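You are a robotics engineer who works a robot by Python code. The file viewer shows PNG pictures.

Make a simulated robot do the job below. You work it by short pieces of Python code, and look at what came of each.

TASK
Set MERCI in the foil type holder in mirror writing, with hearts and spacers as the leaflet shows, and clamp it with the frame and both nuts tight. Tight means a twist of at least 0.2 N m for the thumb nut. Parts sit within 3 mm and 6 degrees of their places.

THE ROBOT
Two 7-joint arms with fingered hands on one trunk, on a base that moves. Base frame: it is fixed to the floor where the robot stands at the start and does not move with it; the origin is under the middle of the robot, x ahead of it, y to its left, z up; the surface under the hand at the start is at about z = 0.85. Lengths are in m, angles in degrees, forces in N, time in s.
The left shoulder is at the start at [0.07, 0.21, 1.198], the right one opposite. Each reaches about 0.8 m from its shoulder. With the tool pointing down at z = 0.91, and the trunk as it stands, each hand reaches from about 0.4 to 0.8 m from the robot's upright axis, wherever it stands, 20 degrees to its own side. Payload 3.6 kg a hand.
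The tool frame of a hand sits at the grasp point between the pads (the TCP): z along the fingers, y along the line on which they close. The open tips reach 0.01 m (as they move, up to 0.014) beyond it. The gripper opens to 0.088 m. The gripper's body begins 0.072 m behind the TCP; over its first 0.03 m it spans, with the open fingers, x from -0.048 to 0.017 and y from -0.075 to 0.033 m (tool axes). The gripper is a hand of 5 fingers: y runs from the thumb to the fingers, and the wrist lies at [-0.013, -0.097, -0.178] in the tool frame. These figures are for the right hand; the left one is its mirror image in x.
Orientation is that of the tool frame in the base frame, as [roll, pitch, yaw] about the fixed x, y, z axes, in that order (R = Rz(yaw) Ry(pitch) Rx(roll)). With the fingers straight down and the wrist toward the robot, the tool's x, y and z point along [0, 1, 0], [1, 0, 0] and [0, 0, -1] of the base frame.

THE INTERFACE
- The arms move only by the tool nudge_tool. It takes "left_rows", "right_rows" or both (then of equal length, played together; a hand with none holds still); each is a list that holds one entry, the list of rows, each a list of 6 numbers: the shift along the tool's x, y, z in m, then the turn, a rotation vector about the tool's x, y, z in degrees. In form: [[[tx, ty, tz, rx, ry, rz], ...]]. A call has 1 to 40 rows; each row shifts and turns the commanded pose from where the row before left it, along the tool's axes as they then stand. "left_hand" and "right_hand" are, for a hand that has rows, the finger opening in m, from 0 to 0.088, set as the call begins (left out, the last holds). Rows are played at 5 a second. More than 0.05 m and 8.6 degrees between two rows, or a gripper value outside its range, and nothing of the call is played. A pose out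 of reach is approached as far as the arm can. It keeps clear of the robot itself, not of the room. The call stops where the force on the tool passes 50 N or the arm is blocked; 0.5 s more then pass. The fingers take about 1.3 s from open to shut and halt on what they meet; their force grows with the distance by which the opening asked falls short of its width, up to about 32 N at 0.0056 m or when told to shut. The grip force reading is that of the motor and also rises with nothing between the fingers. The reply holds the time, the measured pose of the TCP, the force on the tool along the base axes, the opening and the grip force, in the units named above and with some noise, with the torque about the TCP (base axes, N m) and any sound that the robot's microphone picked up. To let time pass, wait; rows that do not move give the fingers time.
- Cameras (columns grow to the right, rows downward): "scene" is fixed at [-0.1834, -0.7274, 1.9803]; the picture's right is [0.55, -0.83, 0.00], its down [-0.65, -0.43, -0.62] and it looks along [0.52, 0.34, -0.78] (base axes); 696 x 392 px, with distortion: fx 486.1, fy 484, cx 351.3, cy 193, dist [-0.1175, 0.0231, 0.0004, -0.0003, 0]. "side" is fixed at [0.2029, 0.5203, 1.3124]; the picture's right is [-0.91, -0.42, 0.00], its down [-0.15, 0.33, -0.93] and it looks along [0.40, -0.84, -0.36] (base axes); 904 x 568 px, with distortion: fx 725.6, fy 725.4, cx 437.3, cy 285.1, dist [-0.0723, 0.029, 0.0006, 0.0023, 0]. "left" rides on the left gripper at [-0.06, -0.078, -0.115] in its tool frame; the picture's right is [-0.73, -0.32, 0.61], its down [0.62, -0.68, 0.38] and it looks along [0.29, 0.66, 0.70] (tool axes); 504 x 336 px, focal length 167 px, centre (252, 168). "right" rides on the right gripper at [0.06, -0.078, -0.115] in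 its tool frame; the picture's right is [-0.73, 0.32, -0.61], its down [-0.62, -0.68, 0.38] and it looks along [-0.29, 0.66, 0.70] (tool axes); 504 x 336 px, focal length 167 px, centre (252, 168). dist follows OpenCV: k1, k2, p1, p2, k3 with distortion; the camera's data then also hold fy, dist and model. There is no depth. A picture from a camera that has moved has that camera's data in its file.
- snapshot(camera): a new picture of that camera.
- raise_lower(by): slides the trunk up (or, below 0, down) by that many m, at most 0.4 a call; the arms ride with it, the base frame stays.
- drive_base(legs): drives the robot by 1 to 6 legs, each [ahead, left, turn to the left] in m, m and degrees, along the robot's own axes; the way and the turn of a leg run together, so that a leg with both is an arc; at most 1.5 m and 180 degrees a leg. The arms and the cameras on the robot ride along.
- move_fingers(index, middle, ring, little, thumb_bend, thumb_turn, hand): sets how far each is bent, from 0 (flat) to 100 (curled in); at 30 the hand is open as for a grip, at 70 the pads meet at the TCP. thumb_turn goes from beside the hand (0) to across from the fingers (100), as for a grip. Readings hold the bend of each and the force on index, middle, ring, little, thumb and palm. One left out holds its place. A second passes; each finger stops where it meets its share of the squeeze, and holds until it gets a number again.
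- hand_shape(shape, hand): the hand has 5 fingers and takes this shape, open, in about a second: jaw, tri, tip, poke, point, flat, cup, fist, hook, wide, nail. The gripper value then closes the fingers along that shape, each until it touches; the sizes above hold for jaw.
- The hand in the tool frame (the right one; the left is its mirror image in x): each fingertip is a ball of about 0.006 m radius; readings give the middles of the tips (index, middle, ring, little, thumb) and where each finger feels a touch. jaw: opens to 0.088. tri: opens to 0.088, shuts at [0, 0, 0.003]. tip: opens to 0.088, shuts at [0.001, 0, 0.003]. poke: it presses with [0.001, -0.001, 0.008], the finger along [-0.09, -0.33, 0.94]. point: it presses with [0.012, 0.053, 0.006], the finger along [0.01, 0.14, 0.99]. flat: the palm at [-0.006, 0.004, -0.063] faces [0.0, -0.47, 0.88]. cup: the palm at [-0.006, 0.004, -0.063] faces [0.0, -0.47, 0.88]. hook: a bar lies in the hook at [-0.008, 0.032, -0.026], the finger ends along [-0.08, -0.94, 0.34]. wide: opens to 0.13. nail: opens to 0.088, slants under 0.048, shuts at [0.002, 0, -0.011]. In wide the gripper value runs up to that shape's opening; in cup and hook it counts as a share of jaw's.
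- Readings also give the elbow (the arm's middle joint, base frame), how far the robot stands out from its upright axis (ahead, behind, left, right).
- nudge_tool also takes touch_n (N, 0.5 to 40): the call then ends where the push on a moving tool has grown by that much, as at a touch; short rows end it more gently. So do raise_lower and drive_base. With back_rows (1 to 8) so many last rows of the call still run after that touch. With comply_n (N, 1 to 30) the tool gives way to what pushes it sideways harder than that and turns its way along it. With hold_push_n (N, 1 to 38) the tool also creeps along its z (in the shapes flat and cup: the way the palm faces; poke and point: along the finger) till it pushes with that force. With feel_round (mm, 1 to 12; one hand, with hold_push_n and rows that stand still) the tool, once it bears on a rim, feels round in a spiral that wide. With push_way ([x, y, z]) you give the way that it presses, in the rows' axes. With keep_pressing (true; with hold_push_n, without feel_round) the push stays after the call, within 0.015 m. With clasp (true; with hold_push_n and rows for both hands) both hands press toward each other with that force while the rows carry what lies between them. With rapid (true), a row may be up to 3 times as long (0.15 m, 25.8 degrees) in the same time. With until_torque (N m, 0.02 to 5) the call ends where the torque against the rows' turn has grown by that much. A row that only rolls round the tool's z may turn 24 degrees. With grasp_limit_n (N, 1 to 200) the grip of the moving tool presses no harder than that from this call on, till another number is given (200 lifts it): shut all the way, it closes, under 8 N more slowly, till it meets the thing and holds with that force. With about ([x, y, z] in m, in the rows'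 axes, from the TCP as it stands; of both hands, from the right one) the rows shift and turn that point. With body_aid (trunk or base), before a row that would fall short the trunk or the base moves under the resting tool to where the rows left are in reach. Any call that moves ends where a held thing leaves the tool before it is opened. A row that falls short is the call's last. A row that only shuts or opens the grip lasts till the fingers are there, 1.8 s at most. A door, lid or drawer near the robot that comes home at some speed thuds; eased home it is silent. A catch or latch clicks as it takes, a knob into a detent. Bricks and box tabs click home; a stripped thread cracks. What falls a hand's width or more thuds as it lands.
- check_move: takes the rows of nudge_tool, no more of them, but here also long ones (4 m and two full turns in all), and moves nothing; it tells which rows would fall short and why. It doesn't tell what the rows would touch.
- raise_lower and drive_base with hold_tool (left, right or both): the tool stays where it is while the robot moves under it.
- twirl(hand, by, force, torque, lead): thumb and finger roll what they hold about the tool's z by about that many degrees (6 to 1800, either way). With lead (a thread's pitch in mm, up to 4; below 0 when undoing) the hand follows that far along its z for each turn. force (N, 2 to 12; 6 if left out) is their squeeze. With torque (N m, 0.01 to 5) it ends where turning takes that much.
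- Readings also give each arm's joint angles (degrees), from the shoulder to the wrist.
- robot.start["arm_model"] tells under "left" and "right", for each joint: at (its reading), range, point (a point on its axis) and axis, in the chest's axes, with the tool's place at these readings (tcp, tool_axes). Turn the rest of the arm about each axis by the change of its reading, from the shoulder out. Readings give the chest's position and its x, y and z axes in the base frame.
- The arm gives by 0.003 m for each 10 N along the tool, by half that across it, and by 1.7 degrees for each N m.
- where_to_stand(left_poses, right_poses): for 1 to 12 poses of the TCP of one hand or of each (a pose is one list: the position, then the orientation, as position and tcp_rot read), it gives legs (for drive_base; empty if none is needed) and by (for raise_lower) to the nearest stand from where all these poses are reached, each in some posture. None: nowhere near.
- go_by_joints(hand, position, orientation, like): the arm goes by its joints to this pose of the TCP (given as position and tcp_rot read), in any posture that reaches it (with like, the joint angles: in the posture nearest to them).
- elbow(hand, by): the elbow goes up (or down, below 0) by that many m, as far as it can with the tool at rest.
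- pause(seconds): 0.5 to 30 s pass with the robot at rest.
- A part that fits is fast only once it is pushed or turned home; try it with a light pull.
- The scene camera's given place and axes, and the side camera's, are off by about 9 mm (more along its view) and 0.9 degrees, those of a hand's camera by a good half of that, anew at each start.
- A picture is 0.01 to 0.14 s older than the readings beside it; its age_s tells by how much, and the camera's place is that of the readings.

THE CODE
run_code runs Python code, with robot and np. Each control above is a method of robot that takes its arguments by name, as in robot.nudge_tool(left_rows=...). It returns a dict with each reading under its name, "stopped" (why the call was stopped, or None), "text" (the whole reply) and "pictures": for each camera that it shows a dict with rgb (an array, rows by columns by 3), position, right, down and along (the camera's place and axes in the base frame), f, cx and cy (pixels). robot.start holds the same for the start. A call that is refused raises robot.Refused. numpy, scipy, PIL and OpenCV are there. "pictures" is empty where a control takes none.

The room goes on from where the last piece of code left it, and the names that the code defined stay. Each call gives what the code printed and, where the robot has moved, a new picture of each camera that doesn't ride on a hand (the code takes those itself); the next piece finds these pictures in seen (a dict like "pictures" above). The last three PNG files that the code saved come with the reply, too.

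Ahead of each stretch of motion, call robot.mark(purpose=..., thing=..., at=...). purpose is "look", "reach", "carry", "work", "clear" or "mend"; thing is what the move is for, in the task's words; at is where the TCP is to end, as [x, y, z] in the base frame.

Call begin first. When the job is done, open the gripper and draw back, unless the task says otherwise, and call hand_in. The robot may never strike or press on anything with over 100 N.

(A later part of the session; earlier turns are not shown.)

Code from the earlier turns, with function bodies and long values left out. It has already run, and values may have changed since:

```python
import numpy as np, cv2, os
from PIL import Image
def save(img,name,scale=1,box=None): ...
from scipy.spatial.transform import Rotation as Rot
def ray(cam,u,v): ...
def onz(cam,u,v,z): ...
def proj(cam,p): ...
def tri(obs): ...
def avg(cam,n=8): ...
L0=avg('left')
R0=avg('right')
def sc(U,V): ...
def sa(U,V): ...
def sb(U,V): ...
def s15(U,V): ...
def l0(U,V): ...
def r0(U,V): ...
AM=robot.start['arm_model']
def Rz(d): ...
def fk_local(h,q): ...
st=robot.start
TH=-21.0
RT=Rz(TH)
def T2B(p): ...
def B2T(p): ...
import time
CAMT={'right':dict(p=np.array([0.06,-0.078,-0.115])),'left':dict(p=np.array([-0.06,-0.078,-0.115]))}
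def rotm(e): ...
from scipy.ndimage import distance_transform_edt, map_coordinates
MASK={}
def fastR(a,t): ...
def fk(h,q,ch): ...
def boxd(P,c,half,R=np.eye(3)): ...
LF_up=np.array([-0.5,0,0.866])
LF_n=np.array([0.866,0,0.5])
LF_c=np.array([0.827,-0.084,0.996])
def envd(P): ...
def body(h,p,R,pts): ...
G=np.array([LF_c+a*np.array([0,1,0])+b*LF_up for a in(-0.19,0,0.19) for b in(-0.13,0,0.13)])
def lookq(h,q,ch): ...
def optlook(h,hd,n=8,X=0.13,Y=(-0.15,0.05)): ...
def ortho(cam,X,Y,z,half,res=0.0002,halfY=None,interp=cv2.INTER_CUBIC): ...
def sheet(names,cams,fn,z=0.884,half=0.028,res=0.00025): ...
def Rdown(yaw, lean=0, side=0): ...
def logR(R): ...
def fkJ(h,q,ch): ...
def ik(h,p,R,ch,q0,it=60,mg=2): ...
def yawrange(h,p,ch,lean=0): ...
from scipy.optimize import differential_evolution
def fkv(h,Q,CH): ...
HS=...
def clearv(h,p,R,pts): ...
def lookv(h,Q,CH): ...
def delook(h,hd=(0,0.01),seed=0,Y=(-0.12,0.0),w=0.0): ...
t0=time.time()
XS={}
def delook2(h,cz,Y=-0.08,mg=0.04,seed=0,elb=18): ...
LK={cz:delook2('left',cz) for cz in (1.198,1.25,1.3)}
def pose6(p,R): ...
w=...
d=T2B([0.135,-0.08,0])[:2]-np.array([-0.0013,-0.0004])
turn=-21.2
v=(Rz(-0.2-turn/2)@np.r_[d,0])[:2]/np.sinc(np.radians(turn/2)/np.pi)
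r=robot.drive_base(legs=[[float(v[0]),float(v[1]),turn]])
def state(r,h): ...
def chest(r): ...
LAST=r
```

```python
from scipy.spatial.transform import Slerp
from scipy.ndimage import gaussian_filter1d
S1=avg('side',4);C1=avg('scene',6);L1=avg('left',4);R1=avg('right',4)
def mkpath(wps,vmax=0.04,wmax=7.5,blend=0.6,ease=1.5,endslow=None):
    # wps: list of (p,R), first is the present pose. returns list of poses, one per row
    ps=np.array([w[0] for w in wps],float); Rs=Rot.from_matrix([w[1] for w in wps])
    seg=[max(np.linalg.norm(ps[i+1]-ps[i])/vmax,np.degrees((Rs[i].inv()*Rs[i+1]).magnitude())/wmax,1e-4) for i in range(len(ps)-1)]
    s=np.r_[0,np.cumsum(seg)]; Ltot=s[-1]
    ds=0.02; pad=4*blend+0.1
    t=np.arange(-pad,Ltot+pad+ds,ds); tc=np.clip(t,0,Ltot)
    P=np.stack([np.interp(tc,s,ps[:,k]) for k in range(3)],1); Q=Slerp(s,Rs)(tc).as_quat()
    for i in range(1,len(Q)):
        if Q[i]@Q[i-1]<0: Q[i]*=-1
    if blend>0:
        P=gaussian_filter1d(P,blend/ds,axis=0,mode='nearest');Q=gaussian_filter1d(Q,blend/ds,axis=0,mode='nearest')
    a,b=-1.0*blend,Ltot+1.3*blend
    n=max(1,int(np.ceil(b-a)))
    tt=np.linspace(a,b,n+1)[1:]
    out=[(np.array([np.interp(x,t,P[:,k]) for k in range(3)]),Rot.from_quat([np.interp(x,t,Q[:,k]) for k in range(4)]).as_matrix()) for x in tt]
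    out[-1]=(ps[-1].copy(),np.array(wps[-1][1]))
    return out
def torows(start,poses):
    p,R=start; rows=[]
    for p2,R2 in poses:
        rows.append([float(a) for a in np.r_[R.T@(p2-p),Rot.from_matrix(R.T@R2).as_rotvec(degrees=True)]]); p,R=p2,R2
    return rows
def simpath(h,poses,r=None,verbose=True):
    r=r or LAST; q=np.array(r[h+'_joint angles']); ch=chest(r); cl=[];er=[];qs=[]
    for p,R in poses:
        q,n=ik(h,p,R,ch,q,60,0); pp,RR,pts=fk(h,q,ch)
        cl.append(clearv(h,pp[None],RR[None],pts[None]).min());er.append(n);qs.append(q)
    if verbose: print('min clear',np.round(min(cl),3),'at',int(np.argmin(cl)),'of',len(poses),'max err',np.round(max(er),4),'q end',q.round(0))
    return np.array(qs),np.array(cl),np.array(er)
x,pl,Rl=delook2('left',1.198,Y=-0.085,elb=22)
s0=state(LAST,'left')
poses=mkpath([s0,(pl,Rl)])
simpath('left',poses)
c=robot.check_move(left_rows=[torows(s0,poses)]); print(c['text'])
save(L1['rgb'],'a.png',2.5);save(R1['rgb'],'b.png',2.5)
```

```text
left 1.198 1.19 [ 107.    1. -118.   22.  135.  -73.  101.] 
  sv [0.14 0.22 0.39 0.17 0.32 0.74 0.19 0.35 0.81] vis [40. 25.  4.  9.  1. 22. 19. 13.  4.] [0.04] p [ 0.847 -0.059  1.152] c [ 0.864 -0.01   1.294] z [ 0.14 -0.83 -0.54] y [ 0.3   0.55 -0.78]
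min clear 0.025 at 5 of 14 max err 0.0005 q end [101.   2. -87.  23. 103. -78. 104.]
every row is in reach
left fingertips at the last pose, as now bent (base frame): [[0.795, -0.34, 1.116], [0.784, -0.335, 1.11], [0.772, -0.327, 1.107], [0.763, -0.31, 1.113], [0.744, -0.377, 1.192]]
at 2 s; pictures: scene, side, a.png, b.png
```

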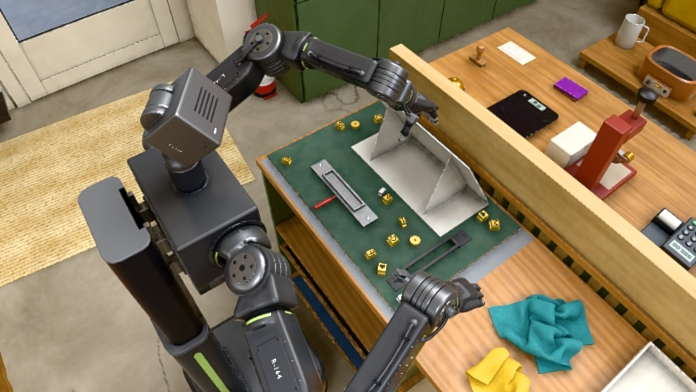

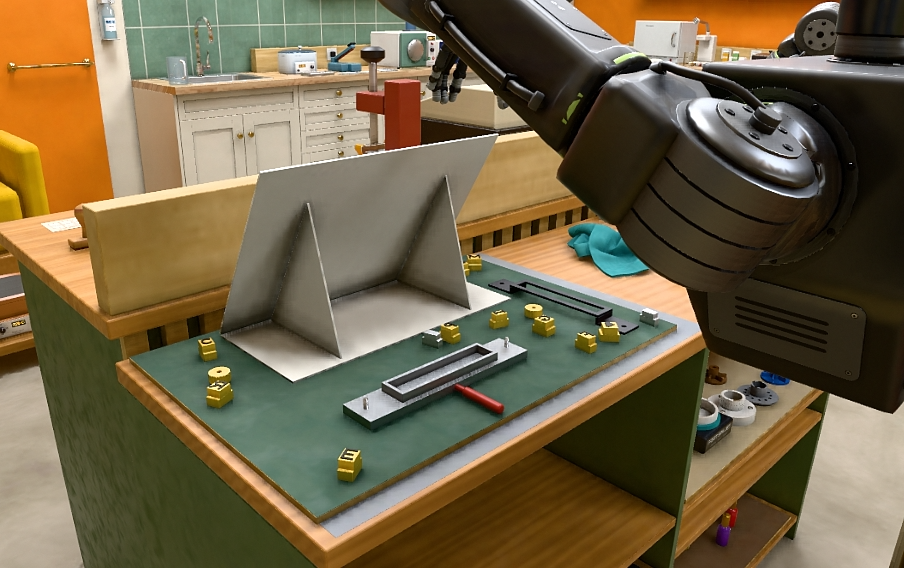

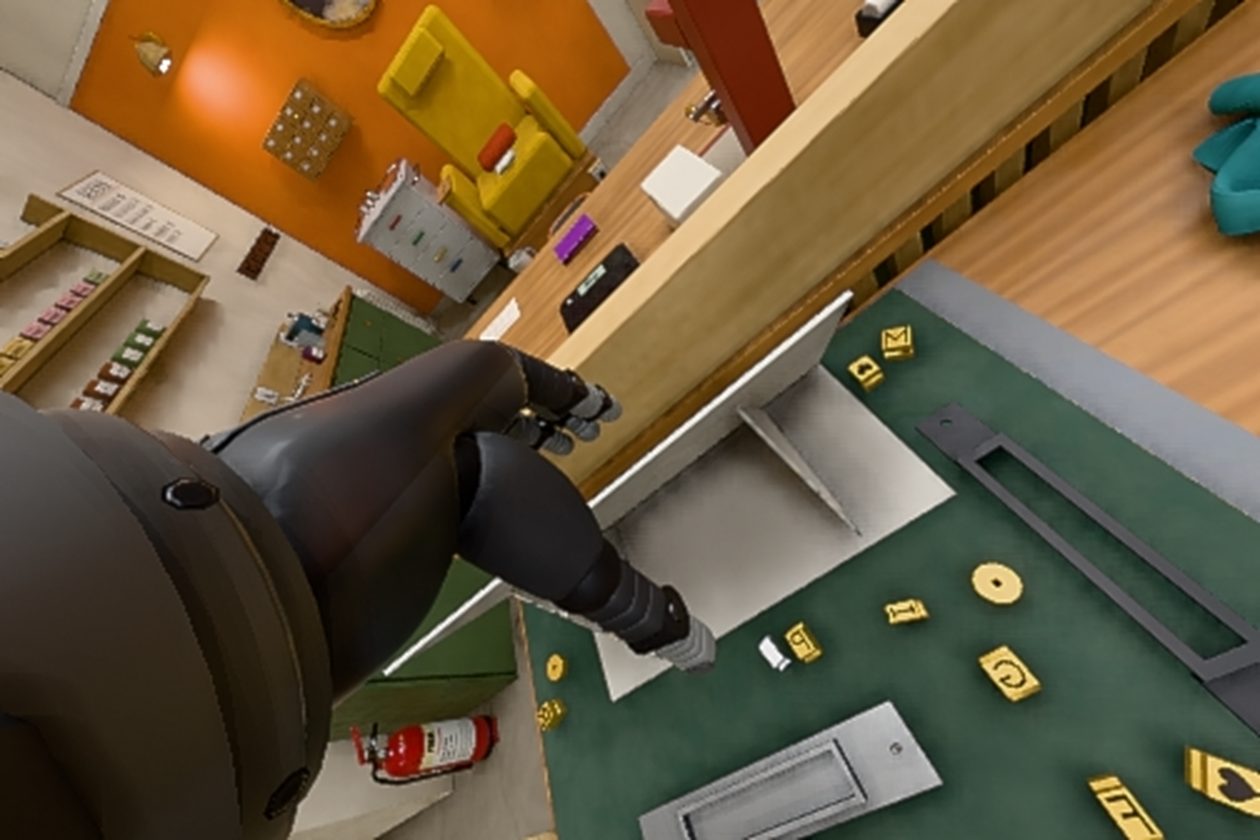

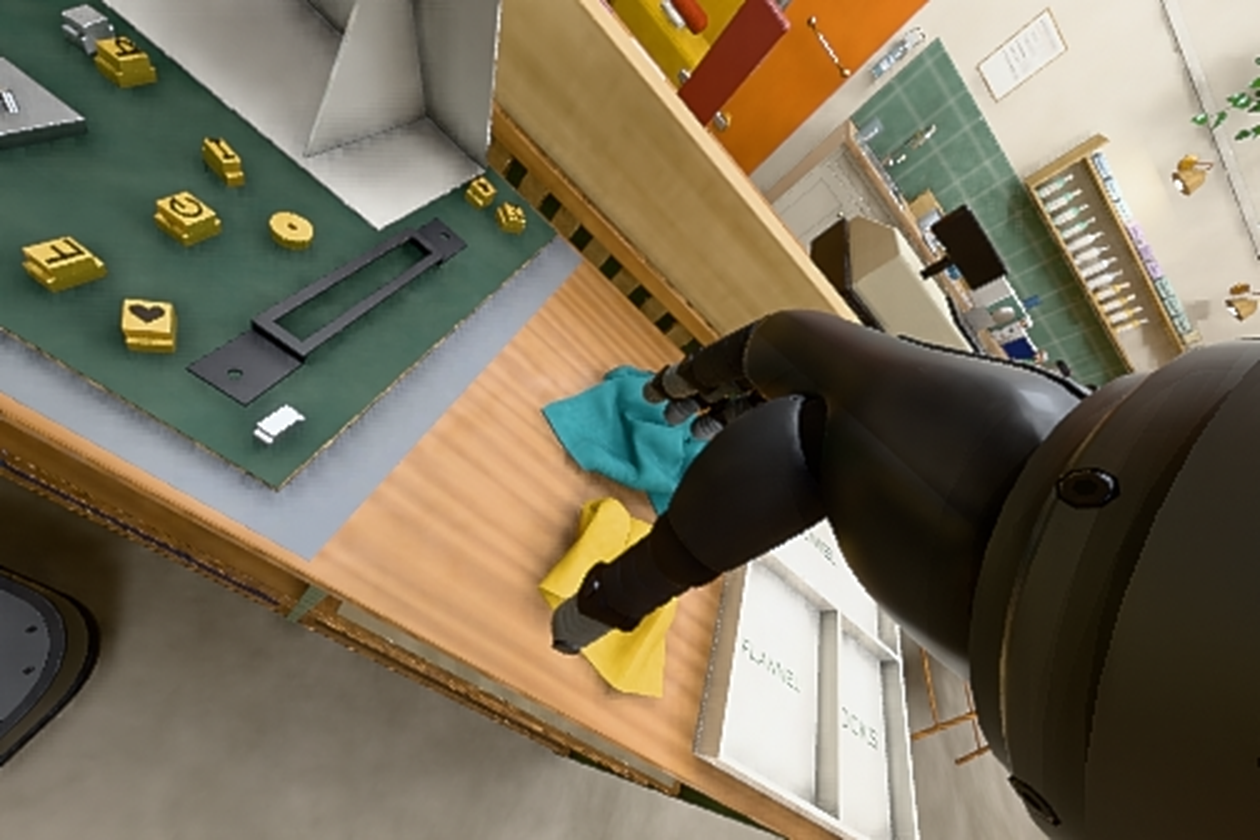

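```python
CMD={}
def go(h,wps,hand=None,vmax=0.04,wmax=7.5,blend=0.6,start=None,tail=0,show=True,**kw):
    global LAST
    s=start or CMD.get(h) or state(LAST,h)
    poses=mkpath([s]+wps,vmax,wmax,blend)
    rows=torows(s,poses)+[[0.]*6]*tail
    a={h+'_rows':[rows]}
    if hand is not None: a[h+'_hand']=hand
    r=robot.nudge_tool(**a,**kw); LAST=r
    CMD[h]=poses[-1] if r['stopped'] is None else state(r,h)
    if show: rep(h)
    return r
def rep(h,r=None):
    r=r or LAST; p,R=state(r,h)
    print(h,'t',r['clock'],'stop',r['stopped'],'p',p.round(4),'yaw',round(np.degrees(np.arctan2(R[1,1],R[0,1])),1),'z',R[:,2].round(3),'F',B2T(r[h+'_wrist_force']).round(1),'T',r[h+'_wrist_torque'],'gap',r[h+'_finger_gap'],'ff',r[h+'_finger forces'],'q',np.round(r[h+'_joint angles']))
    ex=[l for l in r['text'].split('\n') if not l.startswith(('left_','right_','clock','trunk travel','robot x','stands out','chest '))]
    if ex: print('   ',ex)
Rm=Slerp([0,1],Rot.from_matrix([s0[1],Rl]))(0.55).as_matrix()
wps=[(np.array([0.80,-0.10,1.21]),Rm),(pl+[0,0,0.005],Rl)]
poses=mkpath([s0]+wps); qs,cl,er=simpath('left',poses); print(cl.round(3))
c=robot.check_move(left_rows=[torows(s0,poses)]); print(c['text'])
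if cl.min()>0.033 and 'every row is in reach' in c['text']:
    robot.mark(purpose='look',thing='leaflet',at=[float(a) for a in T2B(wps[-1][0])])
    go('left',wps)
    L2=avg('left',6); save(L2['rgb'],'a.png',3)
    def leaf(cam,fn,off=0):
        a=np.linspace(-0.23,0.23,1380);b=np.linspace(0.17,-0.17,1020)
        B,A=np.meshgrid(b,a,indexing='ij')
        P=LF_c+off*LF_n+A[...,None]*np.array([0,1,0])+B[...,None]*LF_up
        uv=(proj(cam,P.reshape(-1,3)@RT.T)-0.5).astype(np.float32).reshape(*A.shape,2)
        Image.fromarray(cv2.remap(cam['rgb'],uv[...,0],uv[...,1],cv2.INTER_CUBIC)).save(fn)
    leaf(L2,'b.png')
```

```text
min clear 0.043 at 13 of 14 max err 0.0005 q end [103.   1. -96.  20. 113. -78. 103.]
[0.051 0.051 0.051 0.053 0.056 0.06  0.064 0.064 0.06  0.055 0.051 0.047
 0.043 0.043]
every row is in reach
left fingertips at the last pose, as now bent (base frame): [[0.795, -0.34, 1.121], [0.783, -0.335, 1.115], [0.772, -0.327, 1.112], [0.762, -0.31, 1.118], [0.743, -0.377, 1.197]]
left t 5.3 stop None p [ 0.8473 -0.0578  1.1587] yaw 61.2 z [ 0.138 -0.833 -0.535] F [ 0.3 -0.6 -0.2] T [-0.01, 0.02, -0.01] gap 0.0879 ff [0.1, 0.1, 0.0, 0.0, 0.0, 0.1] q [104.   3. -99.  23. 116. -76. 104.]
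    ["left joints allow a turn about the tool's z of: [80.0, 0.0]"]
at 5 s; pictures: scene, side, a.png, b.png
```

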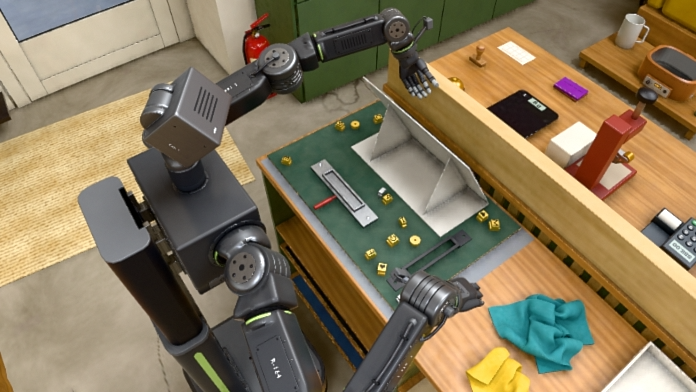

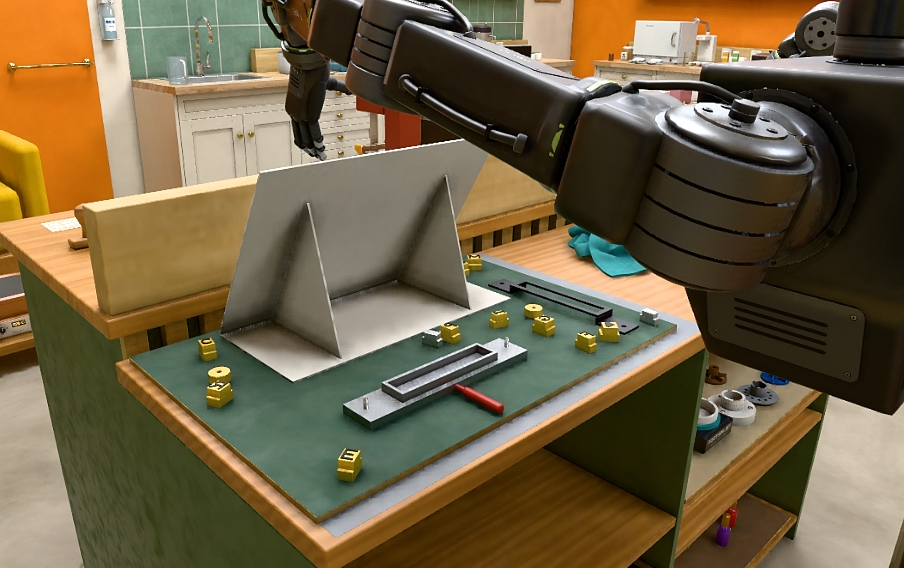

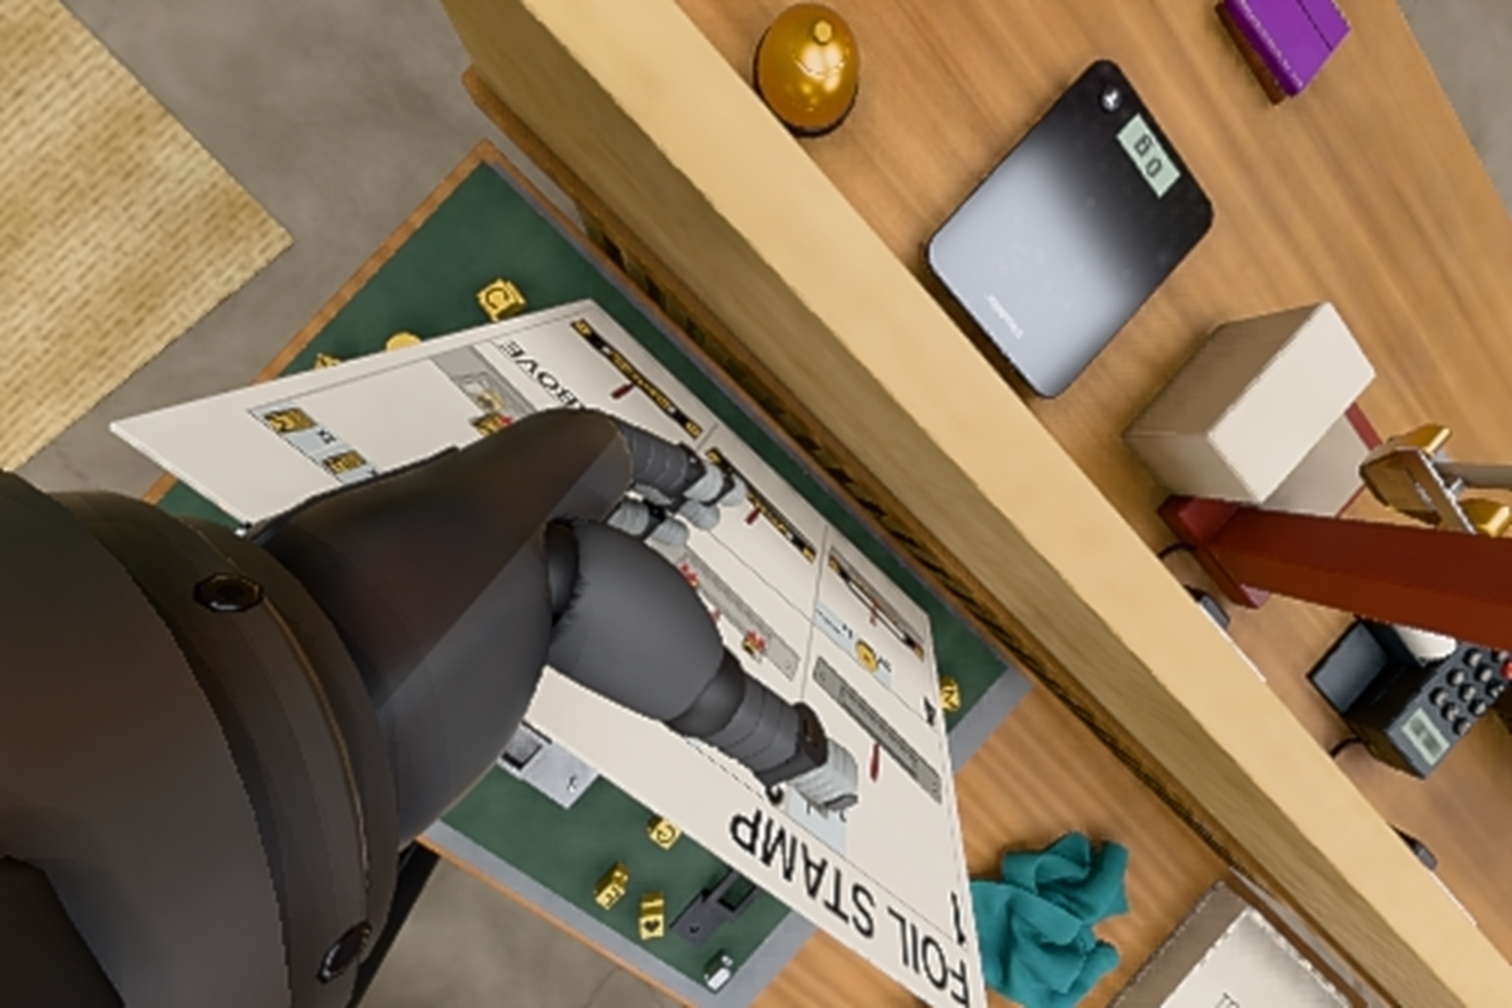

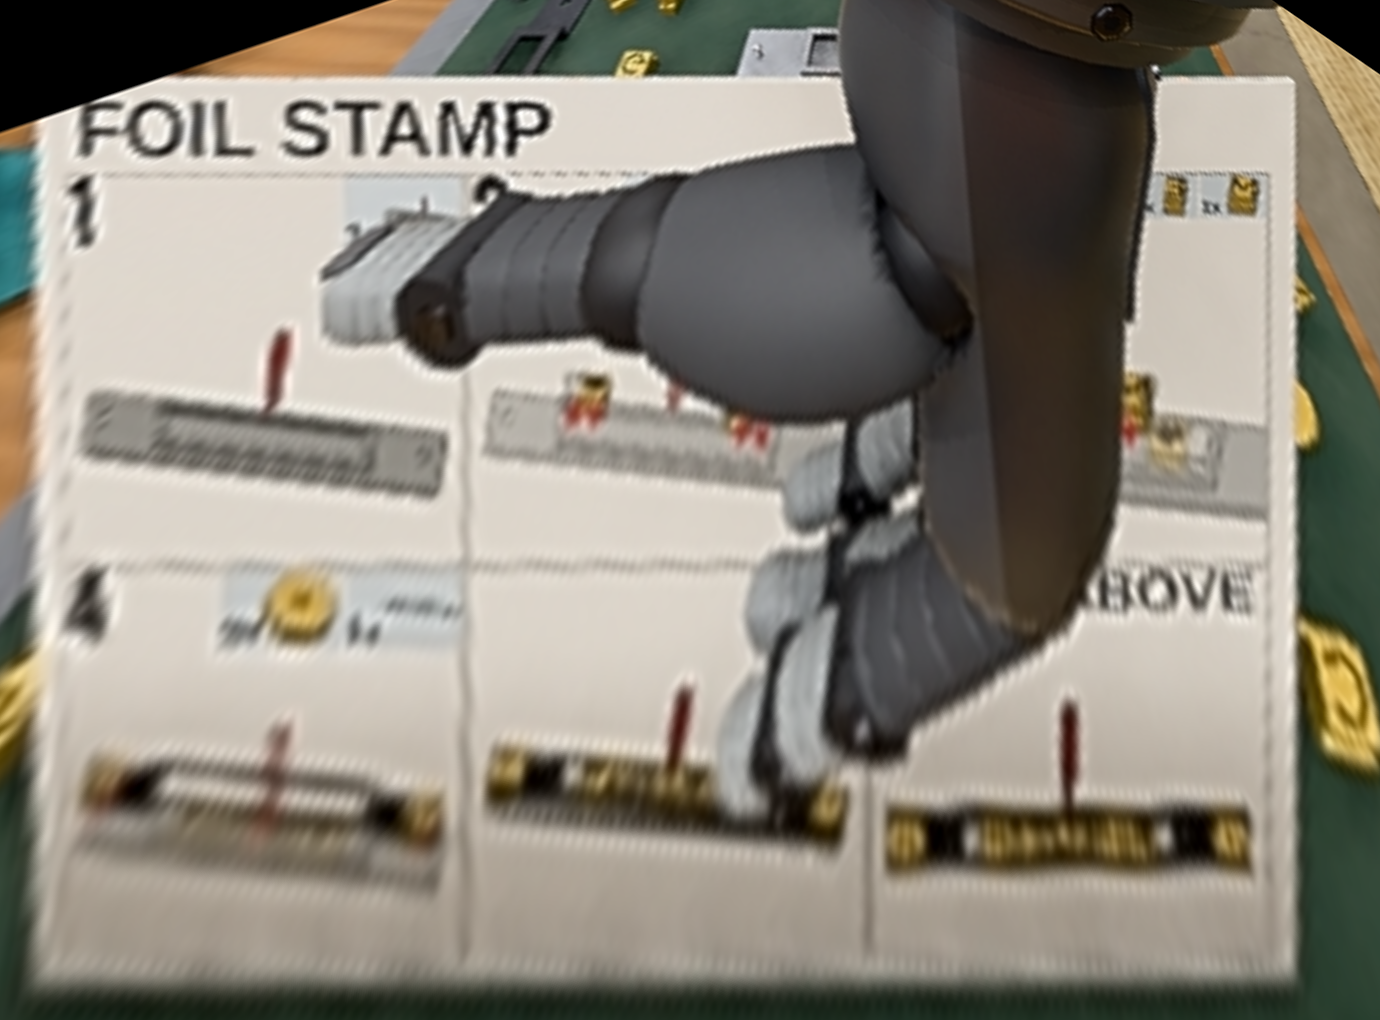

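```python
def grid(a0,a1,b0,b1,na,nb): return np.array([LF_c+a*np.array([0,1,0])+b*LF_up for a in np.linspace(a0,a1,na) for b in np.linspace(b0,b1,nb)])
G6=grid(0.085,0.165,-0.122,-0.098,5,2);G3=grid(0.062,0.19,0.0,0.11,7,5);G2=grid(-0.11,0.055,0.005,0.11,8,5)
G=np.vstack([G6,G3,G2]); i6=slice(0,len(G6));i3=slice(len(G6),len(G6)+len(G3));i2=slice(len(G6)+len(G3),None)
CH=chest(LAST); qc=np.array(LAST['left_joint angles'])
def delook3(w,seed=0,mg=0.03,span=80,wq=0.05,cap=1.3):
    h='left';rg=np.array(AM[h]['range'])+[3,-3]; rg[3,0]=14
    b=[(max(r[0],q-span),min(r[1],q+span)) for r,q in zip(rg,qc)]; b[6]=tuple(rg[6])
    def f(x):
        x=x.T
        sv,vis,cl,p,R,c=lookv(h,x,np.tile(CH,(len(x),1)))
        e=-np.log(np.clip(sv,0.01,cap))+1.5*np.log1p(np.maximum(5-vis,0)/8)
        return w[0]*e[:,i6].mean(1)+w[1]*e[:,i3].mean(1)+w[2]*e[:,i2].mean(1)+np.maximum(mg-cl,0)*80+wq*np.abs(x-qc).sum(1)/100
    r=differential_evolution(f,b,vectorized=True,updating='deferred',popsize=20,maxiter=220,seed=seed,polish=False,tol=1e-4,mutation=(0.4,0.9),recombination=0.9)
    x=r.x; sv,vis,cl,p,R,c=lookv(h,x[None],np.array([CH]))
    print(w,round(r.fun,2),x.round(0),'\n  sv',[sv[0][i].mean().round(2) for i in(i6,i3,i2)],'vis',[(vis[0][i]>0).mean().round(2) for i in(i6,i3,i2)],cl.round(3),'p',p[0].round(3),'c',c[0].round(3),'z',R[0][:,2].round(2),'y',R[0][:,1].round(2))
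    return x,p[0],R[0]
t0=time.time()
OPT={}
for w in [(0,0.6,0.4),(0.4,0.4,0.2),(1,0,0),(0,1,0)]:
    for s in (0,1): OPT[w,s]=delook3(w,s)
print(time.time()-t0)
```

```text
(0, 0.6, 0.4) 0.61 [ 99.  13. -96.  33. 109. -60.  57.] 
  sv [np.float64(0.19), np.float64(0.7), np.float64(0.56)] vis [np.float64(0.0), np.float64(0.97), np.float64(0.95)] [0.052] p [ 0.871 -0.002  1.119] c [0.836 0.012 1.265] z [-0.04 -0.68 -0.73] y [ 0.88  0.32 -0.35]
(0, 0.6, 0.4) 0.59 [ 100.    6. -101.   20.  116.  -63.   50.] 
  sv [np.float64(0.2), np.float64(0.69), np.float64(0.59)] vis [np.float64(0.0), np.float64(0.97), np.float64(0.95)] [0.051] p [ 0.873 -0.008  1.12 ] c [8.410e-01 1.000e-03 1.268e+00] z [-0.07 -0.65 -0.75] y [ 0.87  0.32 -0.36]
(0.4, 0.4, 0.2) 1.1 [100.  12. -85.  18. 119. -60.  54.] 
  sv [np.float64(0.21), np.float64(0.61), np.float64(0.39)] vis [np.float64(1.0), np.float64(1.0), np.float64(1.0)] [0.089] p [0.895 0.022 1.202] c [0.849 0.081 1.334] z [ 0.08 -0.89 -0.44] y [ 0.86  0.29 -0.43]
(0.4, 0.4, 0.2) 1.08 [101.  14. -98.  15. 131. -47. 169.] 
  sv [np.float64(0.3), np.float64(0.77), np.float64(0.31)] vis [np.float64(1.0), np.float64(0.86), np.float64(0.92)] [0.104] p [0.964 0.136 1.227] c [0.866 0.245 1.266] z [ 0.98 -0.21  0.08] y [-0.01 -0.41 -0.91]
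(1, 0, 0) 0.37 [  94.    5. -112.   14.  115.  -16.  169.] 
  sv [np.float64(0.76), np.float64(3.72), np.float64(1.03)] vis [np.float64(1.0), np.float64(0.0), np.float64(0.0)] [0.03] p [1.002 0.085 1.186] c [0.882 0.167 1.227] z [ 0.91 -0.23  0.34] y [ 0.36  0.04 -0.93]
(1, 0, 0) 0.37 [  94.    5. -112.   14.  116.  -16.  169.] 
  sv [np.float64(0.76), np.float64(3.72), np.float64(1.03)] vis [np.float64(1.0), np.float64(0.0), np.float64(0.0)] [0.03] p [1.002 0.085 1.186] c [0.882 0.167 1.227] z [ 0.91 -0.23  0.34] y [ 0.36  0.04 -0.93]
(0, 1, 0) 0.47 [ 101.    3.  -99.   21.   85.  -58. -163.] 
  sv [np.float64(0.24), np.float64(0.85), np.float64(0.45)] vis [np.float64(1.0), np.float64(0.97), np.float64(0.1)] [0.048] p [0.946 0.068 1.165] c [0.851 0.125 1.268] z [ 0.98 -0.03 -0.19] y [-0.19  0.09 -0.98]
(0, 1, 0) 0.34 [ 96.  11. -83.  14. 121. -55. 159.] 
  sv [np.float64(0.3), np.float64(0.83), np.float64(0.3)] vis [np.float64(1.0), np.float64(1.0), np.float64(0.22)] [0.055] p [0.948 0.076 1.175] c [0.88  0.201 1.227] z [ 0.91 -0.42 -0.01] y [-0.16 -0.32 -0.93]
29.237929821014404
at 5 s; pictures: none, as the robot has not moved
```

```python
x,pA,RA=OPT[(0,0.6,0.4),1]
s0=CMD['left']; wps=[(pA,RA)]
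poses=mkpath([s0]+wps); qs,cl,er=simpath('left',poses); print(cl.round(3))
c=robot.check_move(left_rows=[torows(s0,poses)]); print(c['text'])
if cl.min()>0.033 and 'every row is in reach' in c['text']:
    robot.mark(purpose='look',thing='leaflet',at=[float(a) for a in T2B(pA)])
    go('left',wps)
    L3=avg('left',8); save(L3['rgb'],'a.png',3); leaf(L3,'b.png')
```

```text
min clear 0.046 at 0 of 8 max err 0.0003 q end [ 99.   6. -97.  21. 111. -64.  51.]
[0.046 0.052 0.059 0.066 0.065 0.058 0.053 0.051]
every row is in reach
left fingertips at the last pose, as now bent (base frame): [[0.857, -0.323, 1.105], [0.854, -0.313, 1.096], [0.852, -0.3, 1.091], [0.853, -0.28, 1.096], [0.764, -0.318, 1.139]]
left t 7.5 stop None p [ 0.8722 -0.0068  1.1201] yaw 20.1 z [-0.071 -0.651 -0.756] F [-0.7 -0.4  0. ] T [0.02, 0.03, 0.04] gap 0.0879 ff [0.1, 0.0, 0.0, 0.0, 0.0, 0.1] q [ 101.    8. -102.   25.  115.  -62.   53.]
    ["left joints allow a turn about the tool's z of: [50.0, 0.0]"]
at 7 s; pictures: scene, side, a.png, b.png
```

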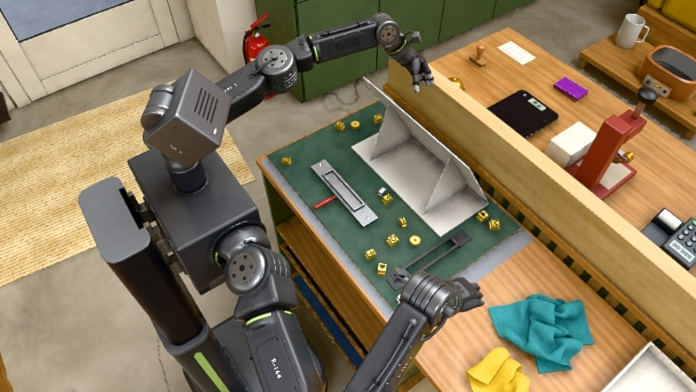

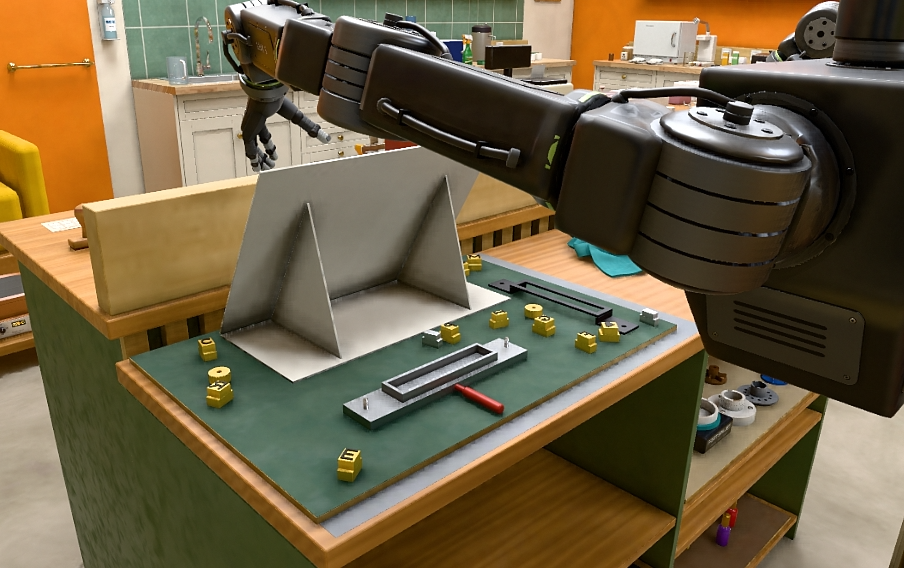

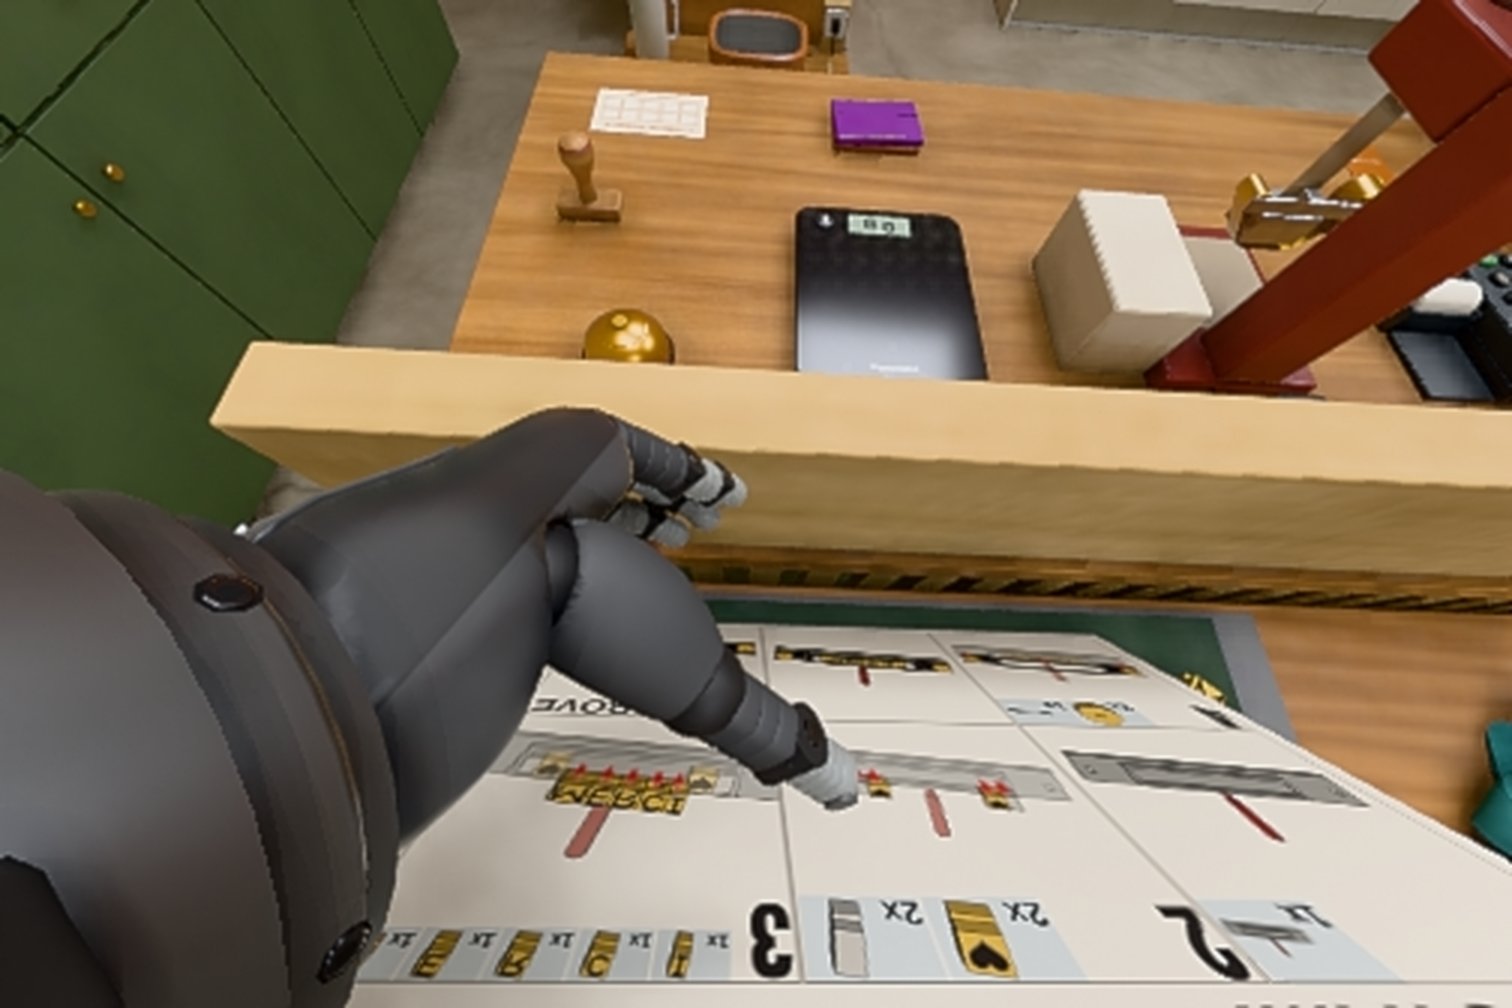

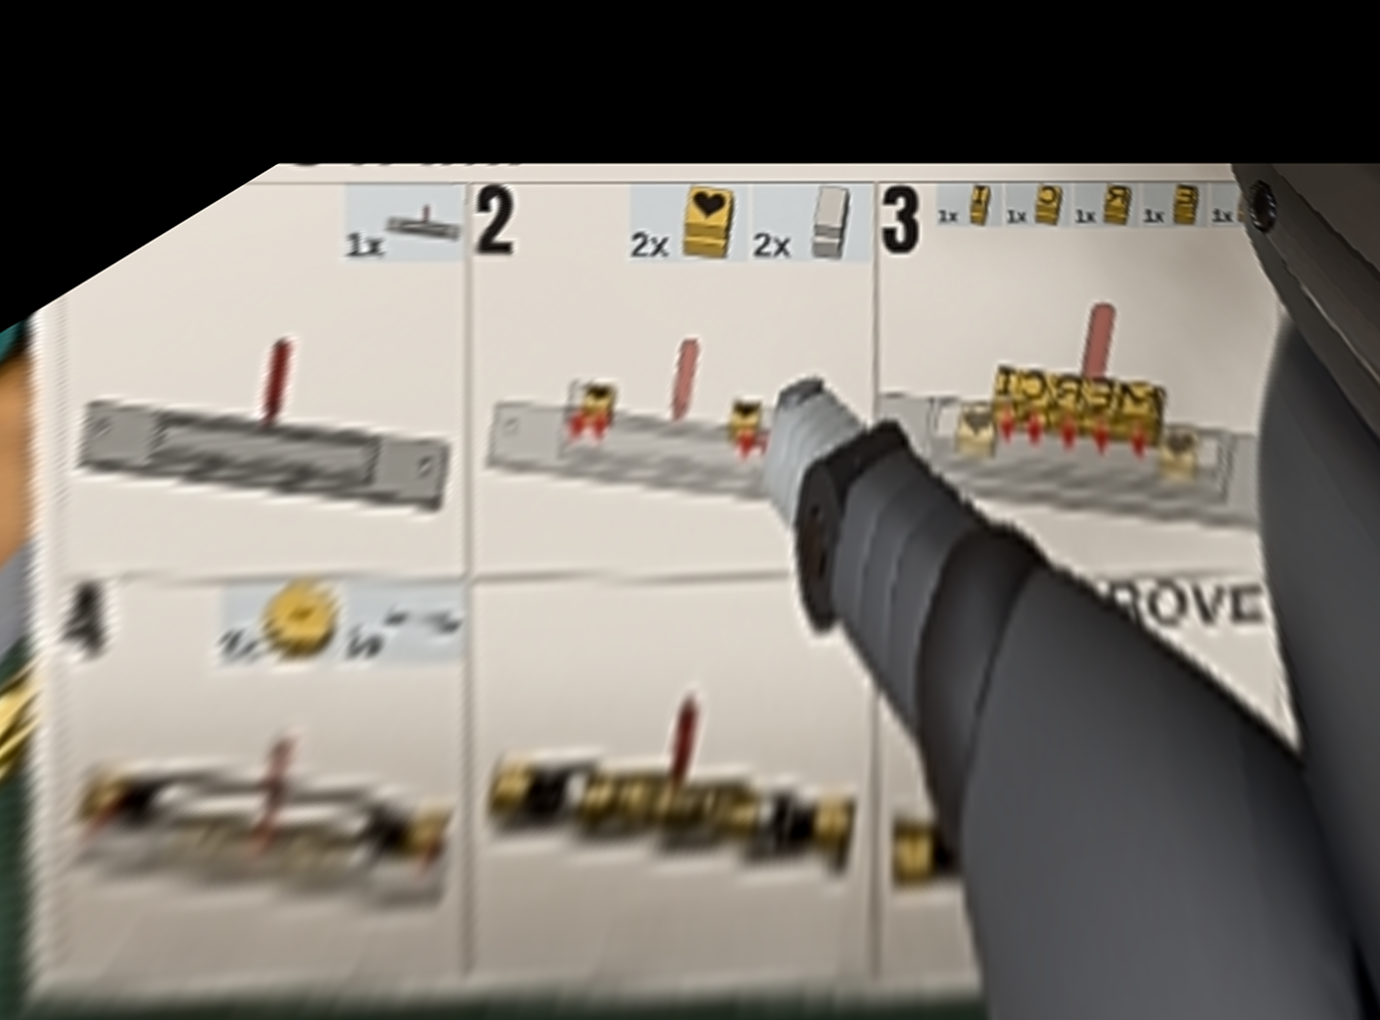

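```python
im=Image.open('b.png'); im.crop((880,280,1280,540)).resize((1400,910),Image.LANCZOS).save('c.png')
im.crop((480,320,800,520)).resize((1280,800),Image.LANCZOS).save('d.png')
Image.fromarray(L3['rgb']).crop((160,235,270,295)).rotate(180).resize((1320,720),Image.BICUBIC).save('e.png')
```

```text
at 7 s; pictures: c.png, d.png, e.png
```

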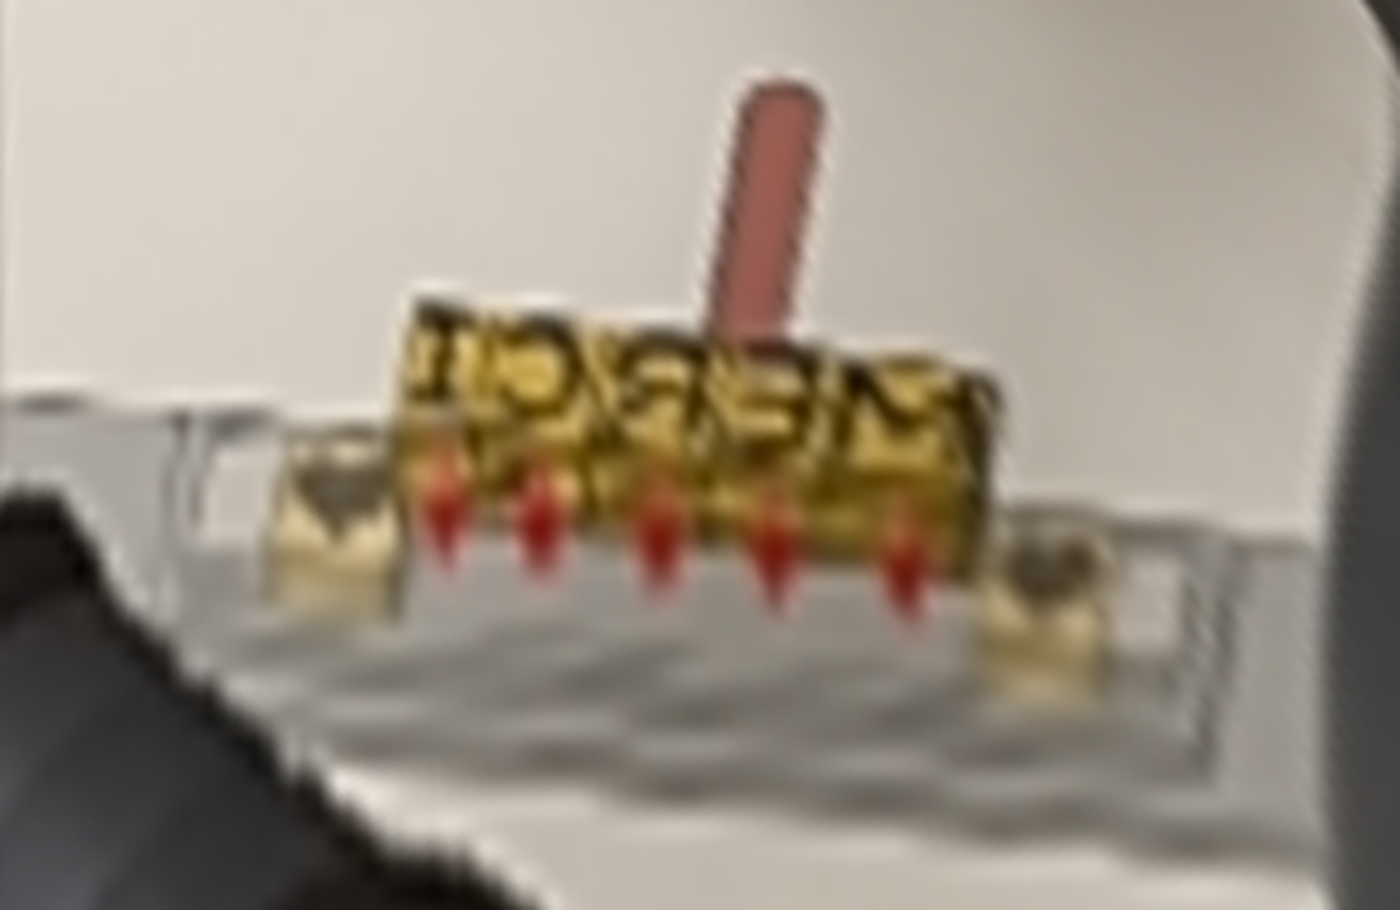

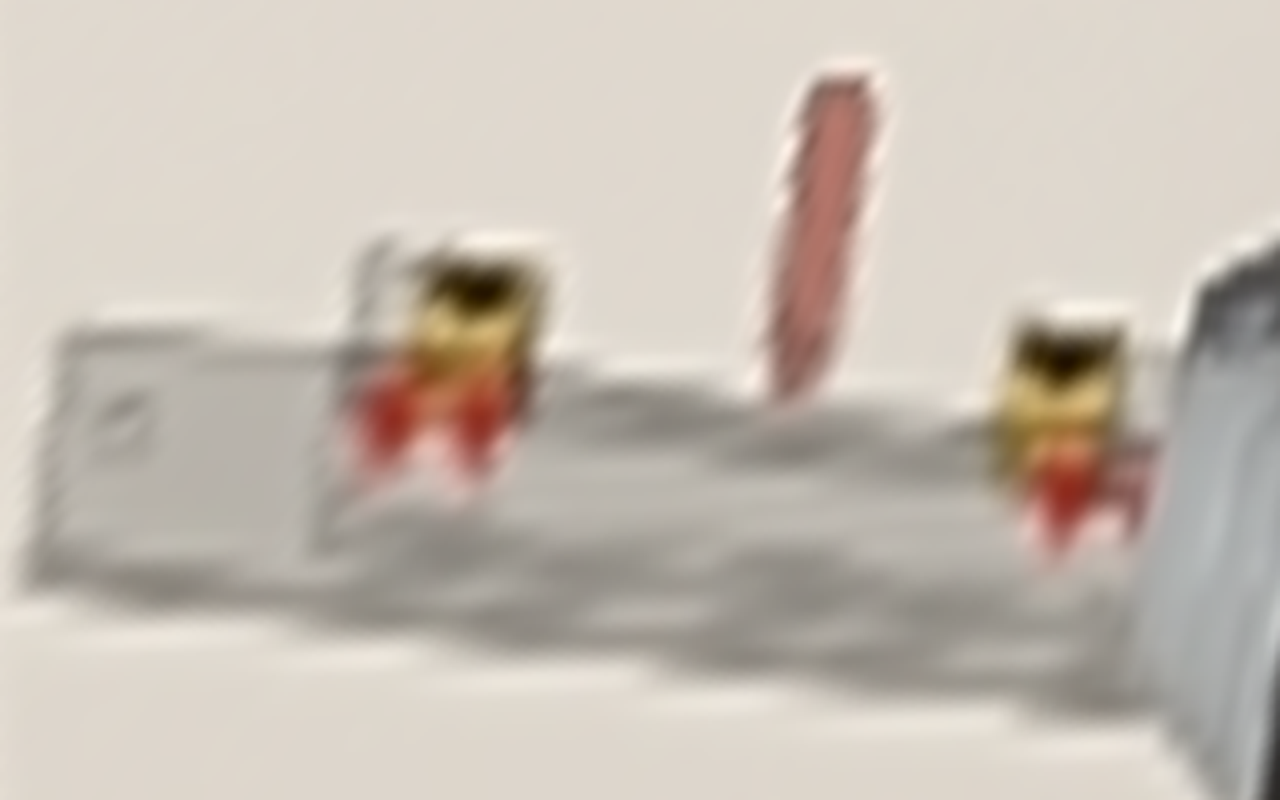

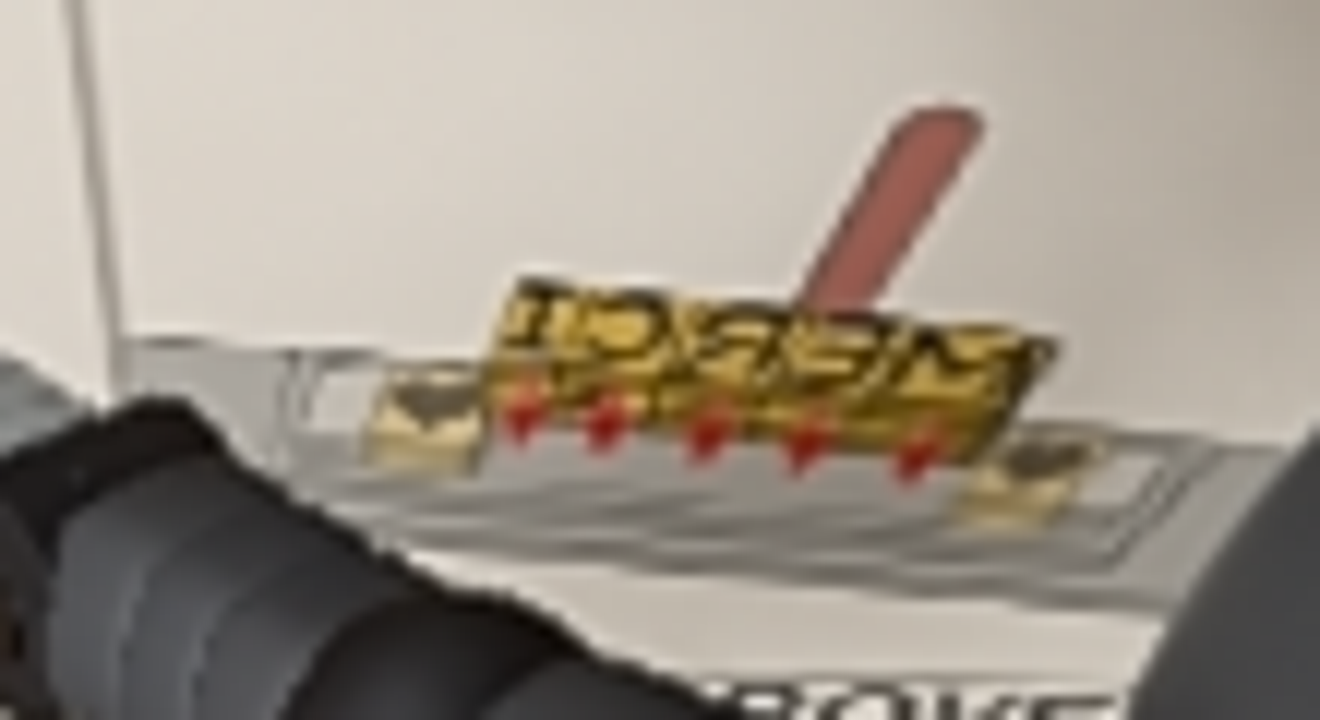

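```python
def ogrid(cam,X,Y,z,half,halfY,res,step=0.05):
    im=ortho(cam,X,Y,z,half,res,halfY).copy()
    for x in np.arange(np.ceil((X-half)/step)*step,X+half,step):
        v=int(round((X+half-x)/res)); cv2.line(im,(0,v),(12,v),(255,0,255),1); cv2.putText(im,'%.3f'%x,(14,v+4),0,0.4,(255,0,255),1)
    for y in np.arange(np.ceil((Y-halfY)/step)*step,Y+halfY,step):
        u=int(round((Y+halfY-y)/res)); cv2.line(im,(u,0),(u,12),(255,0,255),1); cv2.putText(im,'%.3f'%y,(u-20,24),0,0.4,(255,0,255),1)
    return im
Image.fromarray(ogrid(C1,0.70,-0.08,0.863,0.27,0.38,0.0005)).save('a.png')
Image.fromarray(np.vstack([ogrid(c,0.585,-0.01,0.885,0.04,0.16,0.00025,0.02) for c in (S1,L0,L1,R0)])).save('b.png')
Image.fromarray(np.hstack([ogrid(c,0.645,-0.32,0.878,0.16,0.05,0.00025,0.02) for c in (L1,R1,R0)])).save('c.png')
```

```text
at 7 s; pictures: a.png, b.png, c.png
```

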